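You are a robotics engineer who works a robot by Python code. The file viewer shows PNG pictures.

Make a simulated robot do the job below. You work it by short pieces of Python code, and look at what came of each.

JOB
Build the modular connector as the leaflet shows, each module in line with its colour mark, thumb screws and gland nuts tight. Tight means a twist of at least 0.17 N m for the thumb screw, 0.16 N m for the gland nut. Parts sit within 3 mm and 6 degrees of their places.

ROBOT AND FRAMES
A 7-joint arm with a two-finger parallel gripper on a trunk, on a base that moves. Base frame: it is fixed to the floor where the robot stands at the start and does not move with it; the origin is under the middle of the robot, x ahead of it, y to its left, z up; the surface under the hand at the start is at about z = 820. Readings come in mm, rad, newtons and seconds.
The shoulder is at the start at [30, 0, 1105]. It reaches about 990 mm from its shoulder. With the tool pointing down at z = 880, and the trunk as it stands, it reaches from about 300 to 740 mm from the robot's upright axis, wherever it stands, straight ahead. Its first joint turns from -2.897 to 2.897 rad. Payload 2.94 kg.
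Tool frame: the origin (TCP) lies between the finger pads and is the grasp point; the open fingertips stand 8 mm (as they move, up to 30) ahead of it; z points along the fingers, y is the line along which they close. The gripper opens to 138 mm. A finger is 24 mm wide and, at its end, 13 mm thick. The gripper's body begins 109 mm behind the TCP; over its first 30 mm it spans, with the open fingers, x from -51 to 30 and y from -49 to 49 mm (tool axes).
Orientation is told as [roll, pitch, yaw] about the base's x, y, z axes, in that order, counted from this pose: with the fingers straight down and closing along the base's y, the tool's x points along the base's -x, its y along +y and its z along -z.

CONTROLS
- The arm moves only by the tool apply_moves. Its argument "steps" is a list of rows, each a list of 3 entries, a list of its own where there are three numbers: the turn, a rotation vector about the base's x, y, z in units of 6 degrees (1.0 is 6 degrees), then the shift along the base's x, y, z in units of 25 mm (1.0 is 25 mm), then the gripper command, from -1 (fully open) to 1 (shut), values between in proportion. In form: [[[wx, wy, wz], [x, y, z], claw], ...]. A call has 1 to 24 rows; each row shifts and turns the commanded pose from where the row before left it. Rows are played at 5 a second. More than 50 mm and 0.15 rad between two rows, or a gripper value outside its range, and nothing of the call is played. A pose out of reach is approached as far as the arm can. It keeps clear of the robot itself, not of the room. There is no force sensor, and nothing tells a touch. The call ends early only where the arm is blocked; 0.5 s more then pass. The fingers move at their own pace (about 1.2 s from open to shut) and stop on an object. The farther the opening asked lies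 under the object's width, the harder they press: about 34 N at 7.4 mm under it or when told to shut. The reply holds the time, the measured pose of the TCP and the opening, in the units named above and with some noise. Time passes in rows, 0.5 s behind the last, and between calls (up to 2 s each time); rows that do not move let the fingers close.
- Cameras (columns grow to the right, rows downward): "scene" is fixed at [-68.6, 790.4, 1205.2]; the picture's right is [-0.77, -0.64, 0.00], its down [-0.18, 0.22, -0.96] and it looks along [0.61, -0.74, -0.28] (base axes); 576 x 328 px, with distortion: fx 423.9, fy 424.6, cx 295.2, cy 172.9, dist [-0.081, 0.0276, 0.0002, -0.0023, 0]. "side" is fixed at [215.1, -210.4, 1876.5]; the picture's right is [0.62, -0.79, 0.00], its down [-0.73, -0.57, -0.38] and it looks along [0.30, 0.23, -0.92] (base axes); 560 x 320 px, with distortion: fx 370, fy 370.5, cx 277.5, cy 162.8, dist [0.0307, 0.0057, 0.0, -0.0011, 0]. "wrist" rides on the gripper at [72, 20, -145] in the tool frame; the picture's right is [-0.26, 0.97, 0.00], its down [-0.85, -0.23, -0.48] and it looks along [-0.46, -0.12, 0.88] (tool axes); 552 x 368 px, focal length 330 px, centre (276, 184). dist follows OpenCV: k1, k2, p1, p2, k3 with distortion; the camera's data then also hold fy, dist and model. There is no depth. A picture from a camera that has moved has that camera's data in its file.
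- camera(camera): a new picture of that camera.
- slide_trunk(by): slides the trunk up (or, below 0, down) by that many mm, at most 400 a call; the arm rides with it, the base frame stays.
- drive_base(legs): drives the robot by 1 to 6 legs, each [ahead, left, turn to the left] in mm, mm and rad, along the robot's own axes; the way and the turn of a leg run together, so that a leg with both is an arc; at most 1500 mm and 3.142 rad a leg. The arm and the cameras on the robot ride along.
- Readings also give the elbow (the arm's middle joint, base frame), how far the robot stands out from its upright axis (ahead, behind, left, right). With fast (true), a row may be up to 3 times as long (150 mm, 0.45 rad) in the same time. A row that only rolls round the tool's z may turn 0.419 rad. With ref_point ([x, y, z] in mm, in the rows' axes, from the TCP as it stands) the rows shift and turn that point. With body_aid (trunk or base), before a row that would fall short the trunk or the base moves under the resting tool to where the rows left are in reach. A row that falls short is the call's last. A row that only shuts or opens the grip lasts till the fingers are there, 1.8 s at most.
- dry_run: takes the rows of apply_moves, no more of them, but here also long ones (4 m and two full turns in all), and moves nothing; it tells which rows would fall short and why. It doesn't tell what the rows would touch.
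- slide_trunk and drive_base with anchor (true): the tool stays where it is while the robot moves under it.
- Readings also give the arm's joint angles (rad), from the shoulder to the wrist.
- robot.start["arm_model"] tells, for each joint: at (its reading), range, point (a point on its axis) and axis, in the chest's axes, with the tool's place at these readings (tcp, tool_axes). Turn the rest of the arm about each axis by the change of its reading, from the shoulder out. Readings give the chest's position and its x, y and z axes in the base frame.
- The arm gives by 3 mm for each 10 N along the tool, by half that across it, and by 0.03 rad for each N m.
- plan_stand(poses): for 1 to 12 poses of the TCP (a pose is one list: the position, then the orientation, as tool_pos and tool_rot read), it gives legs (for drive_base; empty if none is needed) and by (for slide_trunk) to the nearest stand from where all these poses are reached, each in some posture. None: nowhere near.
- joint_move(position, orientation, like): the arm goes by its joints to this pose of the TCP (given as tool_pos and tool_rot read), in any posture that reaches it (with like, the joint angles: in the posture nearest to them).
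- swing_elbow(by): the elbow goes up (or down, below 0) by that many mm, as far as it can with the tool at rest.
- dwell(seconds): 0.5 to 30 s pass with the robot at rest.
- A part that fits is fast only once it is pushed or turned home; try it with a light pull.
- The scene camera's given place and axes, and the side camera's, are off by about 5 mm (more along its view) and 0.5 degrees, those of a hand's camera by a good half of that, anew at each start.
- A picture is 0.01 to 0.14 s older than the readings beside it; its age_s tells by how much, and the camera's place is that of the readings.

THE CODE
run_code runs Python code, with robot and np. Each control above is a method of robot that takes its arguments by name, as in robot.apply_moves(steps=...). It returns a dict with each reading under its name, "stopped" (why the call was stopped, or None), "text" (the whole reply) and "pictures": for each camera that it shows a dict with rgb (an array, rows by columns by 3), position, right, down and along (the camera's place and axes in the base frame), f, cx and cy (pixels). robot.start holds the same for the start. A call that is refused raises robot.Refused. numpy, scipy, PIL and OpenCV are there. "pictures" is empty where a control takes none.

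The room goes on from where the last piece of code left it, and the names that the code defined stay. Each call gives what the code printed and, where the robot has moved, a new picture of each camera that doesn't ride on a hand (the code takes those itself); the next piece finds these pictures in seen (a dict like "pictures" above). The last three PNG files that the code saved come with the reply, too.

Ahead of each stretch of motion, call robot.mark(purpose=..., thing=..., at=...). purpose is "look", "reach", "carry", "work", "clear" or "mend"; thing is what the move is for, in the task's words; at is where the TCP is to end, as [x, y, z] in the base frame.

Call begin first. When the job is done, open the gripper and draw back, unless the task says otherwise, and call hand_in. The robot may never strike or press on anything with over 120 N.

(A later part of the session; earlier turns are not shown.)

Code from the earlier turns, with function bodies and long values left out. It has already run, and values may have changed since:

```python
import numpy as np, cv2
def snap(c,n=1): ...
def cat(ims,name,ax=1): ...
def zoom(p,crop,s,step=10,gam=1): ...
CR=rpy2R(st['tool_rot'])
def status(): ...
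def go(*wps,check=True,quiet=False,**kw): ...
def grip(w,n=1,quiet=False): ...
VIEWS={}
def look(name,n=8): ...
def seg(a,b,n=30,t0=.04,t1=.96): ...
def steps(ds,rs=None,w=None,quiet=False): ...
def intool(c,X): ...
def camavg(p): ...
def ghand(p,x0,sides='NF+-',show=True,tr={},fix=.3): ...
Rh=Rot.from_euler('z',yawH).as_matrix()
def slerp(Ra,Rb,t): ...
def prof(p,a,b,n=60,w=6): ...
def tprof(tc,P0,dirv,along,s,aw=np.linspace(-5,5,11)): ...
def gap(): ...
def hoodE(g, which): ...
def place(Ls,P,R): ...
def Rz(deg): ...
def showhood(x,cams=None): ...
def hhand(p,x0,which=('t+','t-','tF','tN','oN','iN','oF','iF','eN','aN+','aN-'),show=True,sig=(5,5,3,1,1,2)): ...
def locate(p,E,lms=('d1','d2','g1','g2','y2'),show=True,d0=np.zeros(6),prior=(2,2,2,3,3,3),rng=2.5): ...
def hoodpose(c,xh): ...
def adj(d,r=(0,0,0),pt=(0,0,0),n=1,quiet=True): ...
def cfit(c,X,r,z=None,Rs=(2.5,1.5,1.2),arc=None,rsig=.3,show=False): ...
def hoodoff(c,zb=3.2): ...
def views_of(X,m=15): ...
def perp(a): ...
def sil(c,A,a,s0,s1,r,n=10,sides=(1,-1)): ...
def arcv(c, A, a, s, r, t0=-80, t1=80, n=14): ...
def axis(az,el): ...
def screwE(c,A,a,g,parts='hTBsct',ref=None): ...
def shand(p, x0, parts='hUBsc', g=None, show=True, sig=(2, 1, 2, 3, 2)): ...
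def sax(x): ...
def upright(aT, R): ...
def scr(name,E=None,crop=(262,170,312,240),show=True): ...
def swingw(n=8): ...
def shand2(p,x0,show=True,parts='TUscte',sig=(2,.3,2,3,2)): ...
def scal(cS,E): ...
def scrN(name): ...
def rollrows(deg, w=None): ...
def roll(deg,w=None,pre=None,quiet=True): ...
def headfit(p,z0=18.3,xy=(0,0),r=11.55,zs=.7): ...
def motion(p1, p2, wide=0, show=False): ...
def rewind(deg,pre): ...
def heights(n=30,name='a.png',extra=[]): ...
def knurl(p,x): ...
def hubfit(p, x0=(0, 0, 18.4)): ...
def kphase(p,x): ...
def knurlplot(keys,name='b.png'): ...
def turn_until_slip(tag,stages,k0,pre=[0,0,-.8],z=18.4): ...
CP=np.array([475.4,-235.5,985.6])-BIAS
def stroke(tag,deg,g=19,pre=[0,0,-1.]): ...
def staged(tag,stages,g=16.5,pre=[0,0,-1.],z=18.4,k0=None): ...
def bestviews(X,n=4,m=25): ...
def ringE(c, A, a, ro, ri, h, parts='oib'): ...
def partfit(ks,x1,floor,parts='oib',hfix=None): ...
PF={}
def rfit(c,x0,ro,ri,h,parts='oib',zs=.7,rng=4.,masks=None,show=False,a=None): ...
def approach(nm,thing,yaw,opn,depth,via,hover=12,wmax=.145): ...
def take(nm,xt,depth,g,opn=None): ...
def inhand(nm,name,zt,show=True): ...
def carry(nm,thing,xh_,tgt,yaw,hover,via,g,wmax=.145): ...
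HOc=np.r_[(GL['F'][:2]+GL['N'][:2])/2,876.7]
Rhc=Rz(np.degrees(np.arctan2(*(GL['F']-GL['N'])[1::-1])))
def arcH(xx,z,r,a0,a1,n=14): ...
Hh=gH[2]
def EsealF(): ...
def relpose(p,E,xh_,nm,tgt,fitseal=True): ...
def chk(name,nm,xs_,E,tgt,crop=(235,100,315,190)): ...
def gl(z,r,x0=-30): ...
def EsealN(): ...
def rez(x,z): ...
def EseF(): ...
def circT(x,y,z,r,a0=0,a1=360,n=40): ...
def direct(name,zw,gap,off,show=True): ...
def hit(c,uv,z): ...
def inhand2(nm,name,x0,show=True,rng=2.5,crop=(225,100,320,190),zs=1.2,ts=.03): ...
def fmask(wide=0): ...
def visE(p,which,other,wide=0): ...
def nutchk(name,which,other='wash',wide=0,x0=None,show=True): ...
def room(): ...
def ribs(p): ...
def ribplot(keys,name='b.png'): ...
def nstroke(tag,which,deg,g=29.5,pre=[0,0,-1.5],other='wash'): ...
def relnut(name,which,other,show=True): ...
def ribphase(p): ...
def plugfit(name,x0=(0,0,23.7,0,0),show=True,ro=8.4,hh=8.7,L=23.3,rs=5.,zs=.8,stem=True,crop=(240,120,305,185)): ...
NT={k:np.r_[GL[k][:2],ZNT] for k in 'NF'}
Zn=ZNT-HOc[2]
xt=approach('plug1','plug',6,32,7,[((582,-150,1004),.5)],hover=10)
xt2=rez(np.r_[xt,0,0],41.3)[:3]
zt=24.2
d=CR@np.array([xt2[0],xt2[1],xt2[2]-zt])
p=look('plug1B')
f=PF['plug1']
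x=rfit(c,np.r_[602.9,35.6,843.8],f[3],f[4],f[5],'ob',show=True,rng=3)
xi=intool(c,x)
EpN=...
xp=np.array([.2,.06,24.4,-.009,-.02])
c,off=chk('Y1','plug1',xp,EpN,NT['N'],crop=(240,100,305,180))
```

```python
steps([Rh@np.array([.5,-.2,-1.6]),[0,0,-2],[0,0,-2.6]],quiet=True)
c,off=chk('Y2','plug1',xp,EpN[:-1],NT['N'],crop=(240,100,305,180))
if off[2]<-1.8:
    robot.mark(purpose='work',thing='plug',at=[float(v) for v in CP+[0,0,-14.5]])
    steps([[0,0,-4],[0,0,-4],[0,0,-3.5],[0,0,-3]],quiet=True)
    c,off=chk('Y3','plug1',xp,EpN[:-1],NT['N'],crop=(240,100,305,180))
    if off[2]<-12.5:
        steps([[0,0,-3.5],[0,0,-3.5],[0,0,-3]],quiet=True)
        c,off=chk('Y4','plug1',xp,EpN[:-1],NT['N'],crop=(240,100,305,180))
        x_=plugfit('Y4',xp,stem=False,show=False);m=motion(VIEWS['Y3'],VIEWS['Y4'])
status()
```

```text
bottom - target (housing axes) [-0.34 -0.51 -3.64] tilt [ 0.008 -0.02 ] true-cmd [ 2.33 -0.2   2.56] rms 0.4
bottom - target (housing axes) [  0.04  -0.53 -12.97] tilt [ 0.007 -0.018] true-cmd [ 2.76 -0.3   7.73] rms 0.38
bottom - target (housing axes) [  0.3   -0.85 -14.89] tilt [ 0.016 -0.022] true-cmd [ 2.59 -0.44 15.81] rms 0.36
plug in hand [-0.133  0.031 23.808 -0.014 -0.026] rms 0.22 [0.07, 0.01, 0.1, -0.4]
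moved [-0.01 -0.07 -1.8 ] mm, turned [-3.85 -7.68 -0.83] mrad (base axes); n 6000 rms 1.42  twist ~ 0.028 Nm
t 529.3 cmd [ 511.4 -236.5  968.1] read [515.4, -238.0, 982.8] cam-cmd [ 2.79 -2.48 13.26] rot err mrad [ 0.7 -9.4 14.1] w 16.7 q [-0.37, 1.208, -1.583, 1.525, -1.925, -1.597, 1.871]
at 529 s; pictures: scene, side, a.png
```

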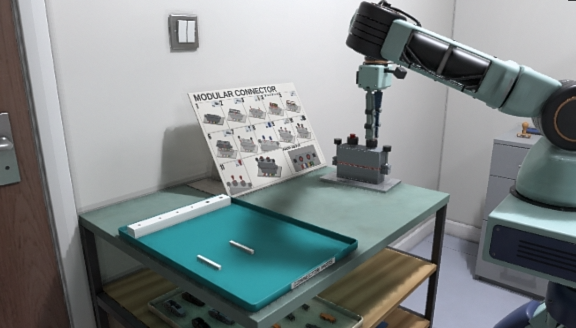

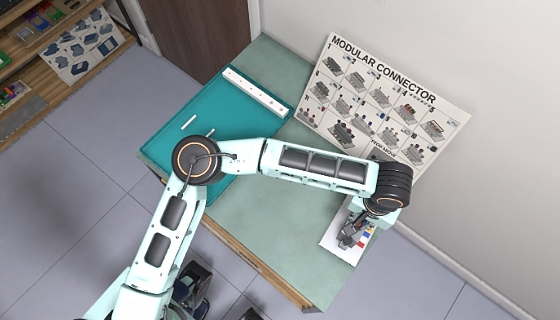

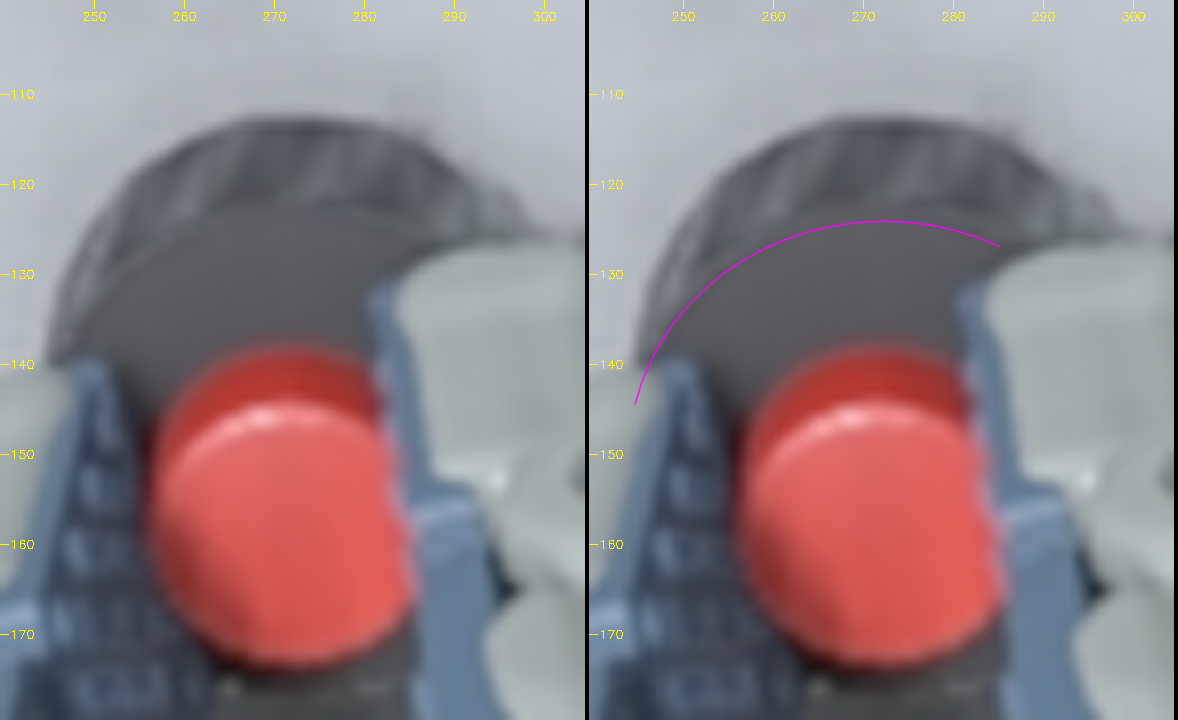

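```python
for k in ('Y1','Y2','Y3','Y4','P4','P11'): print(k,end=' ');plugfit(k,[0,0,24,0,0],stem=False,show=False,zs=.05)
steps([[0,0,6],[0,0,5],[0,0,2.2]],quiet=True)
c,off=chk('Y5','plug1',xp,EpN[:-1],NT['N'],crop=(240,100,305,180));status();m=motion(VIEWS['Y4'],VIEWS['Y5'])
steps([[0,0,1.],[0,0,1.]],quiet=True)
c,off=chk('Y6','plug1',xp,EpN[:-1],NT['N'],crop=(240,100,305,180));status();m=motion(VIEWS['Y5'],VIEWS['Y6'])
cat([zoom(VIEWS[k],(250,105,295,180),9,gam=.7) for k in ('Y3','Y4','Y5','Y6')],'a.png')
```

```text
Y1 plug in hand [ 0.396  0.149 23.998  0.007 -0.02 ] rms 0.34 [0.07, 0.01, 0.13, -0.53]
Y2 plug in hand [ 0.416  0.151 23.999  0.006 -0.021] rms 0.29 [0.04, 0.0, 0.12, -0.56]
Y3 plug in hand [ 0.397  0.115 24.    -0.013 -0.023] rms 0.32 [0.01, 0.01, 0.07, -1.0]
Y4 plug in hand [-0.204 -0.009 23.996 -0.013 -0.017] rms 0.24 [0.11, 0.03, 0.13, -0.5]
P4 plug in hand [-0.079 -0.075 23.999 -0.014 -0.004] rms 0.33 [0.04, -0.02, 0.08, -0.51]
P11 plug in hand [-0.145 -0.077 23.997 -0.016 -0.018] rms 0.26 [0.09, 0.02, 0.12, -0.66]
bottom - target (housing axes) [  0.13  -0.82 -14.89] tilt [ 0.008 -0.018] true-cmd [ 2.85 -0.58  2.61] rms 0.37
t 530.2 cmd [ 511.4 -236.5  981.3] read [515.6, -238.0, 982.6] cam-cmd [ 3.63 -1.15 -0.14] rot err mrad [ 1.  -2.7 14.2] w 16.7 q [-0.372, 1.204, -1.583, 1.524, -1.934, -1.6, 1.873]
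moved [ 0.21  0.01 -0.35] mm, turned [0.95 7.73 0.19] mrad (base axes); n 6000 rms 1.16  twist ~ -0.006 Nm
bottom - target (housing axes) [  0.1   -0.76 -13.26] tilt [ 0.009 -0.021] true-cmd [ 2.71 -0.36  2.24] rms 0.38
t 530.9 cmd [ 511.4 -236.5  983.3] read [515.0, -238.1, 983.5] cam-cmd [ 2.8  -2.39  0.7 ] rot err mrad [ 1.4 -2.  12.8] w 16.7 q [-0.372, 1.203, -1.585, 1.522, -1.936, -1.602, 1.874]
moved [-0.   -0.    2.04] mm, turned [-0.05  0.96  0.23] mrad (base axes); n 6000 rms 1.03  twist ~ -0.008 Nm
at 531 s; pictures: scene, side, a.png
```

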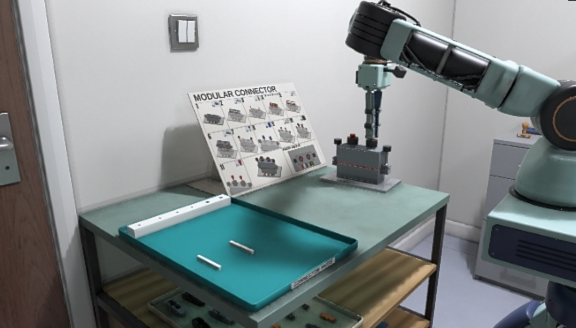

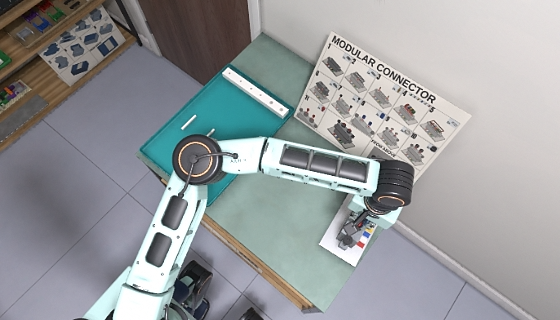

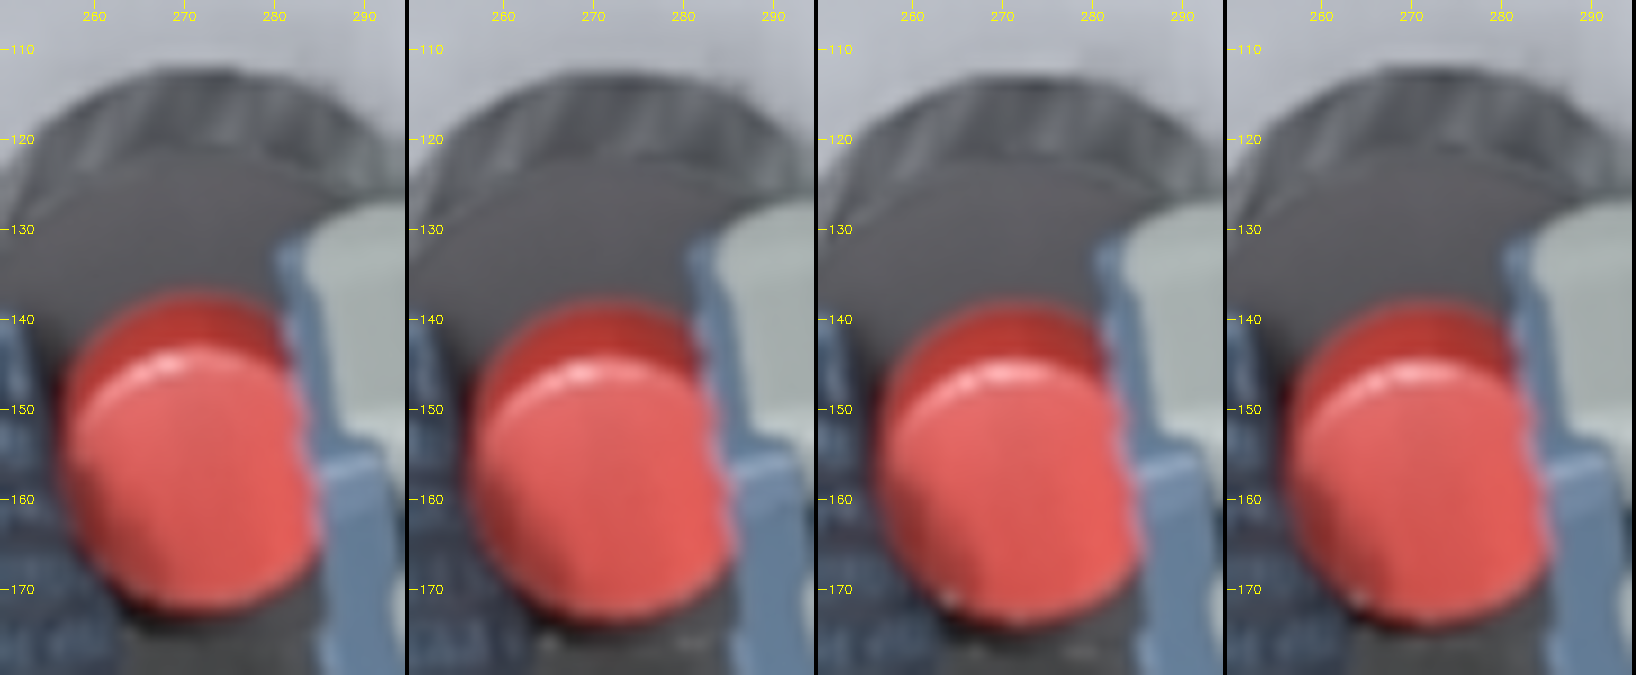

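```python
steps([[0,0,-2.2],[0,0,-2.3]],quiet=True)
c,off=chk('Y7','plug1',xp,EpN[:-1],NT['N'],crop=(240,100,305,180));status()
assert off[2]<-14
end=np.array([430.,-150.,1075.])
robot.mark(purpose='clear',thing='plug',at=[float(v) for v in end])
steps([[0,0,1.5],[0,0,0]],w=[9,40],quiet=True)
go((CP+[0,0,48],CR,60),(end,CR,60),settle=1,blend=20)
p=look('Z0');S=snap('scene',40);VIEWS['S20']=S;Sd=snap('side',30);VIEWS['Sd20']=Sd
cat([zoom(p,(0,0,552,368),3,step=50)],'a.png')
cat([zoom(S,(322,122,402,195),14,gam=.8),zoom(Sd,(310,175,400,275),8)],'b.png')
```

```text
bottom - target (housing axes) [ -0.08  -0.58 -15.15] tilt [ 0.012 -0.024] true-cmd [ 2.37 -0.09  4.85] rms 0.31
t 531.5 cmd [ 511.4 -236.5  978.8] read [514.4, -237.6, 982.8] cam-cmd [ 2.48 -0.64  3.02] rot err mrad [-1.5 -5.9 13.7] w 16.7 q [-0.375, 1.204, -1.583, 1.531, -1.932, -1.595, 1.871]
t 534.2 cmd [ 430. -150. 1075.] read [434.8, -151.8, 1076.3] cam-cmd [ 4.23 -1.69 -0.33] rot err mrad [ 0.7 -5.  12.4] w 59.6 q [-0.707, 1.079, -1.85, 1.791, -2.112, -1.707, 1.841]
at 534 s; pictures: scene, side, a.png, b.png
```

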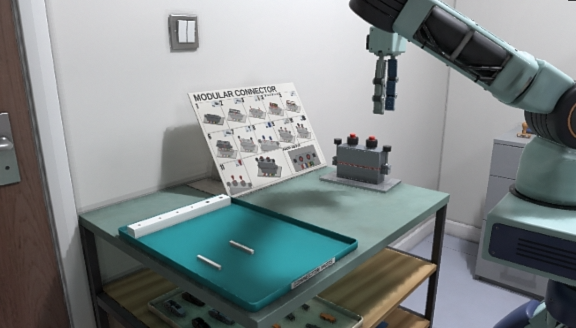

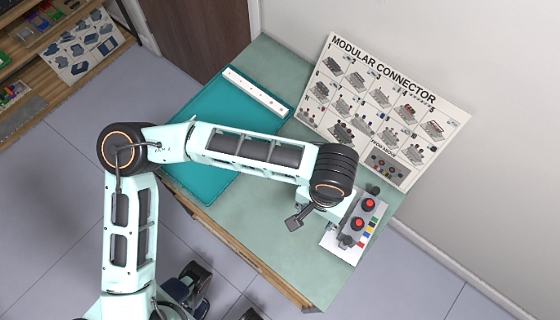

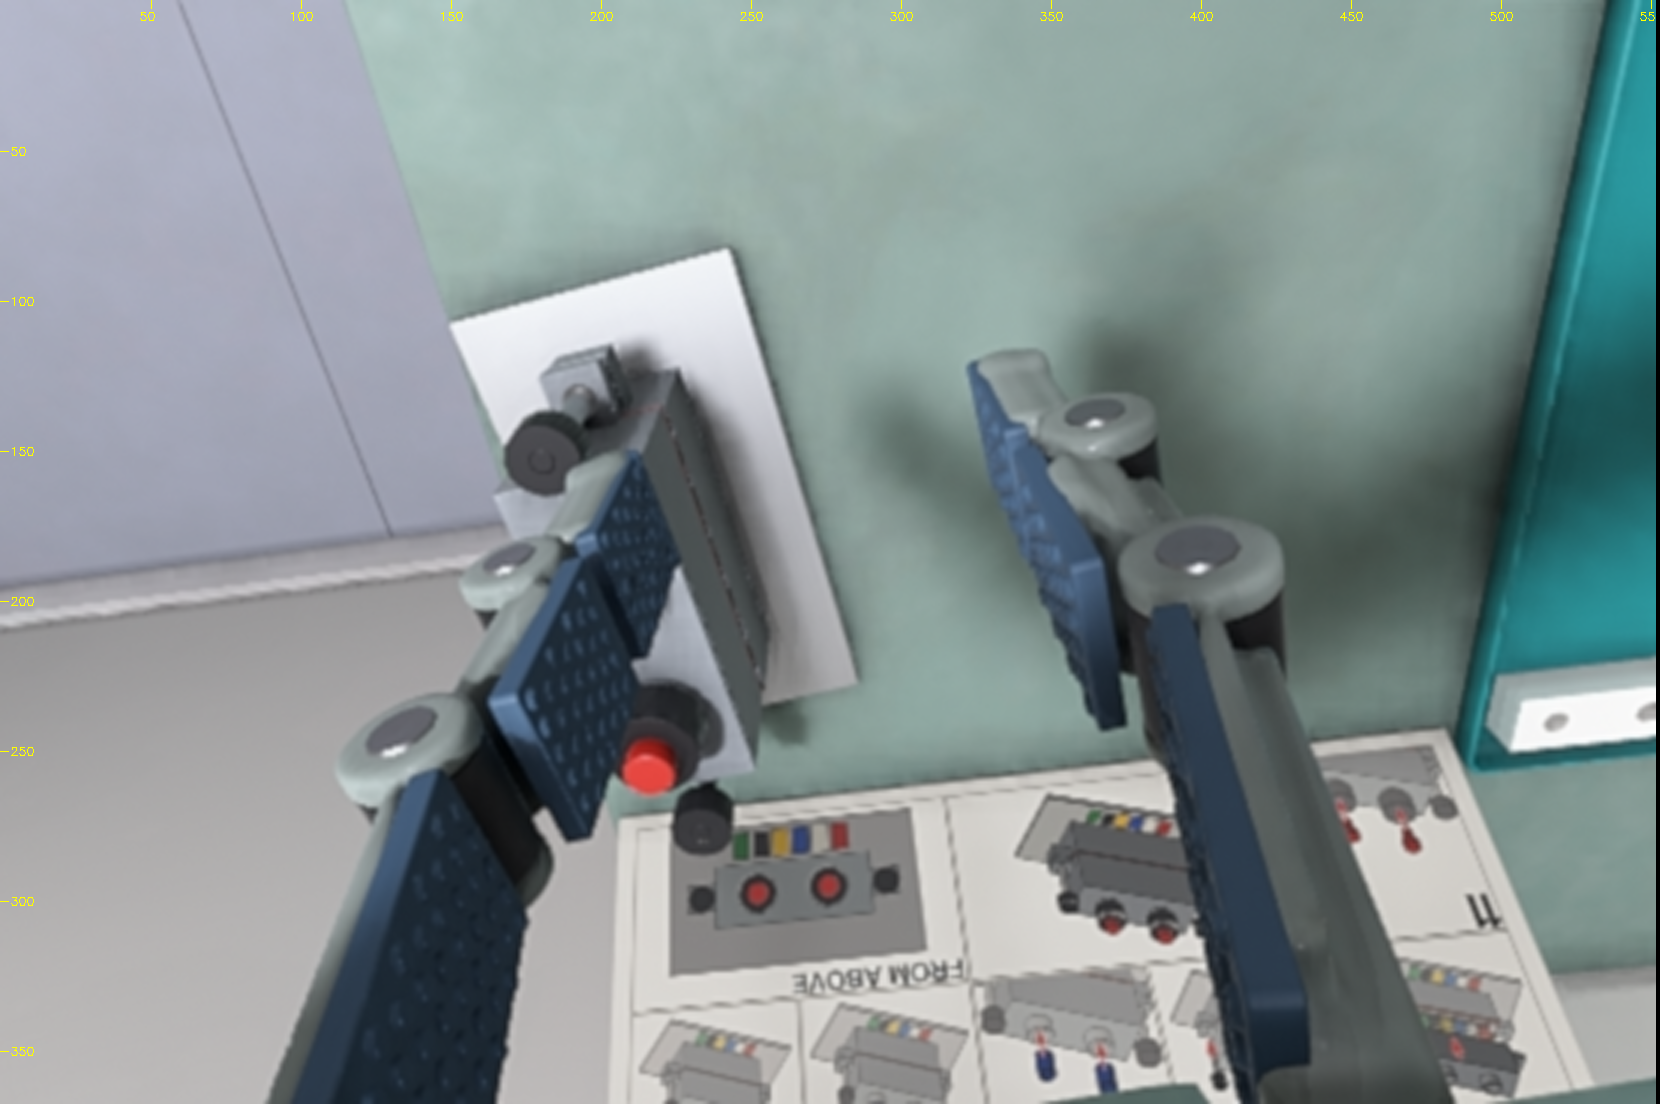

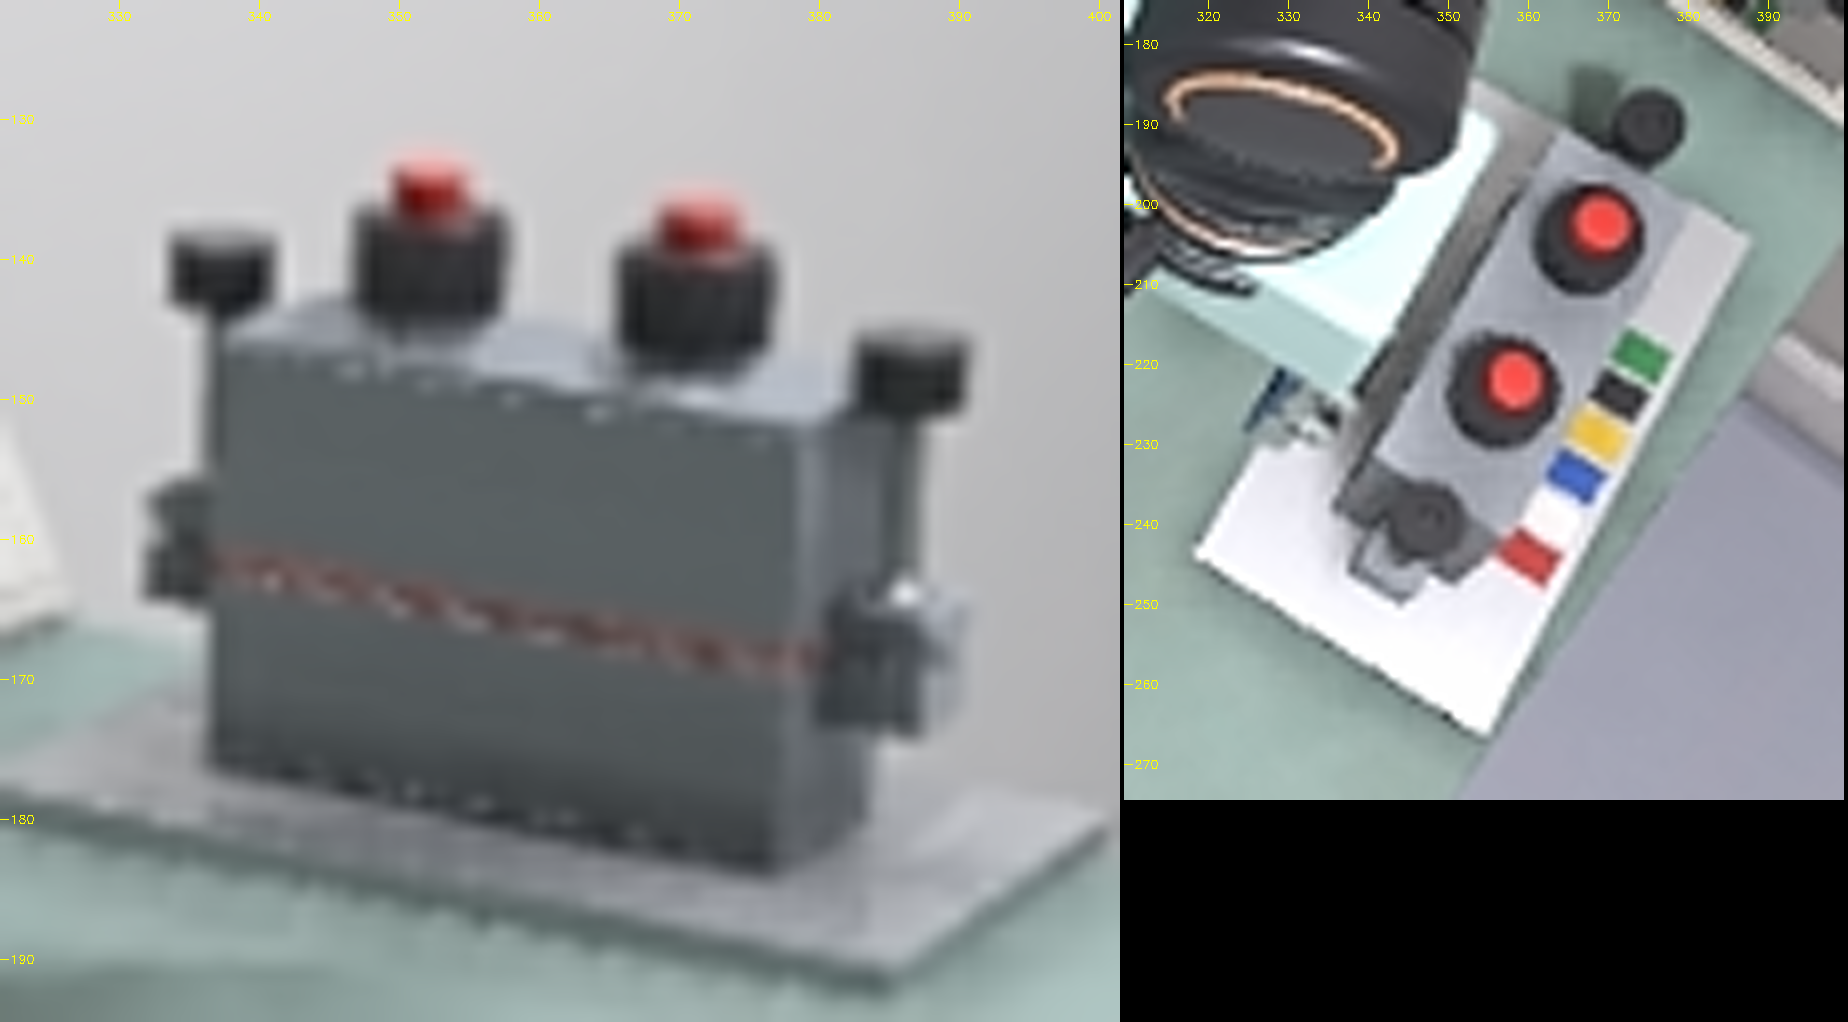

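```python
s0=robot.start['pictures']
cat([cat([zoom(s0['scene'],(60,60,470,328),2,step=0),zoom(VIEWS['S20'],(60,60,470,328),2,step=0)],None),cat([zoom(s0['side'],(60,20,470,320),2,step=0),zoom(VIEWS['Sd20'],(60,20,470,320),2,step=0)],None)],'a.png',0)
heights(30,'b.png')
cat([zoom(s0['scene'],(170,215,290,290),8,step=0),zoom(VIEWS['S20'],(170,215,290,290),8,step=0)],'c.png')
```

```text
at 534 s; pictures: a.png, b.png, c.png
```

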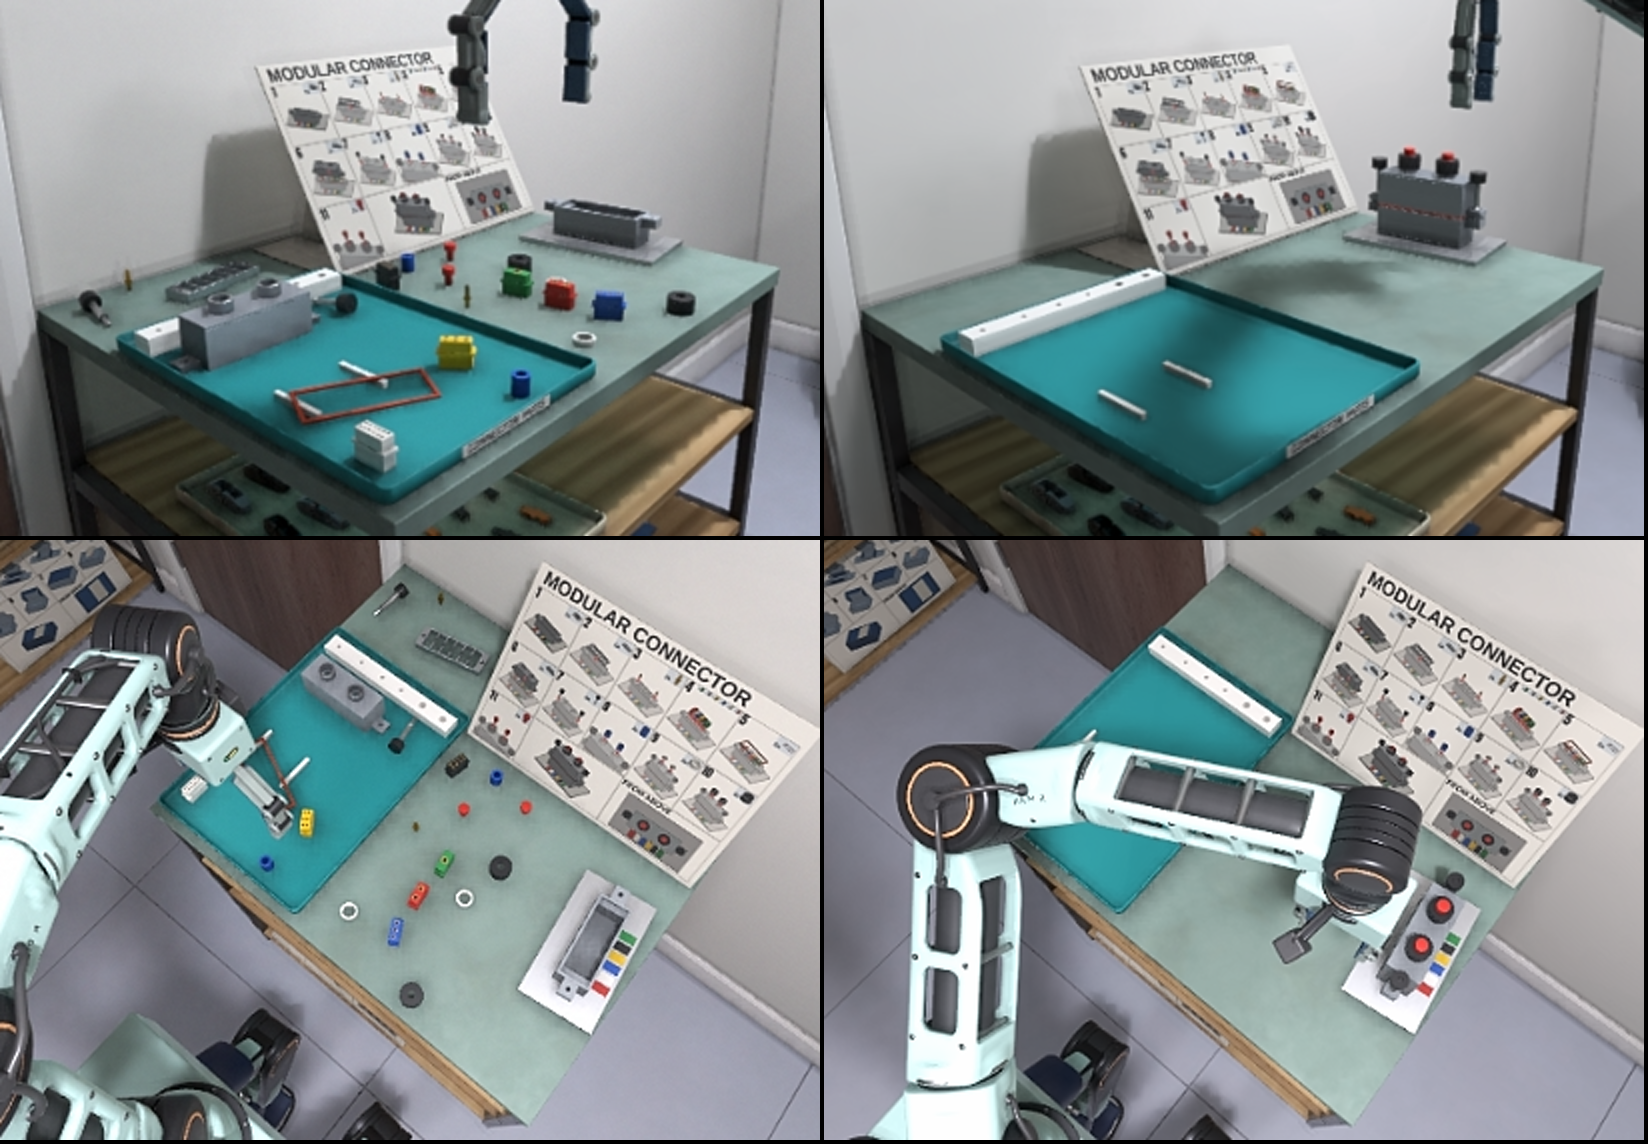

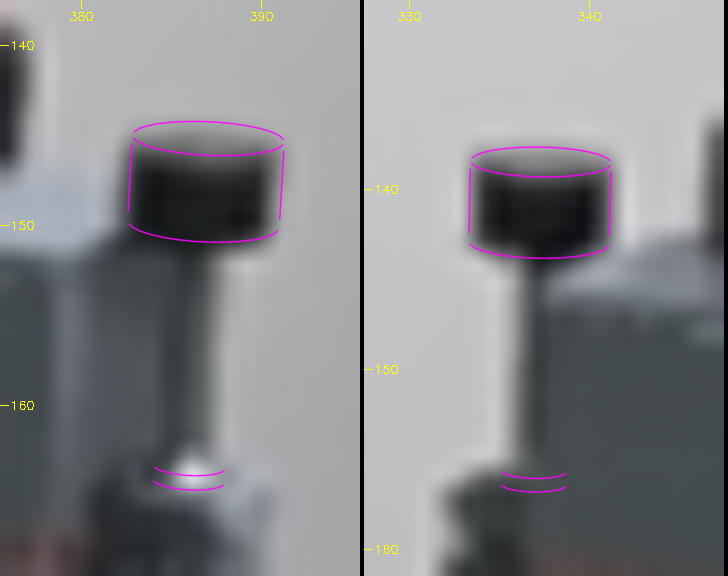

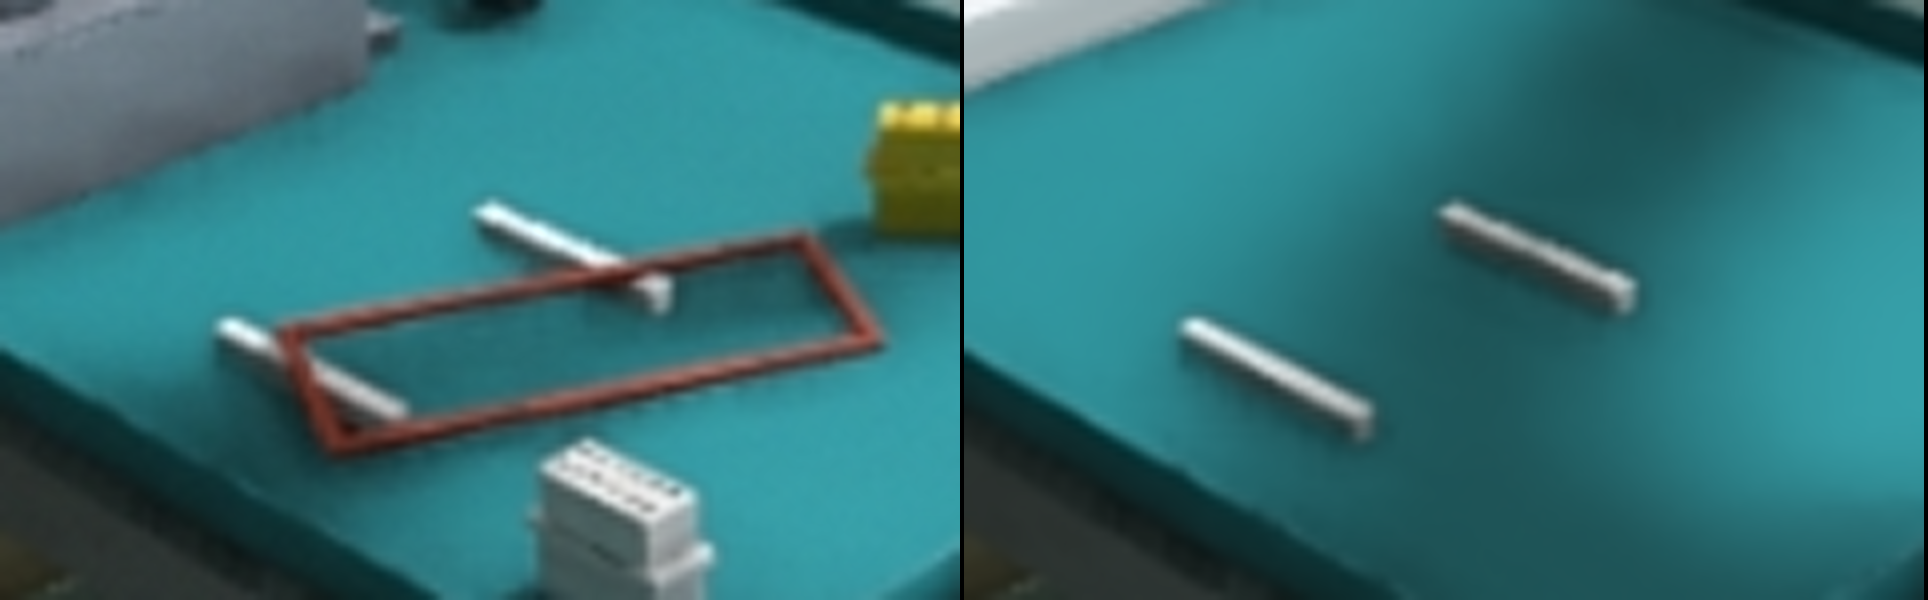

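Request:
hand_in()

```text
Handed in.
```

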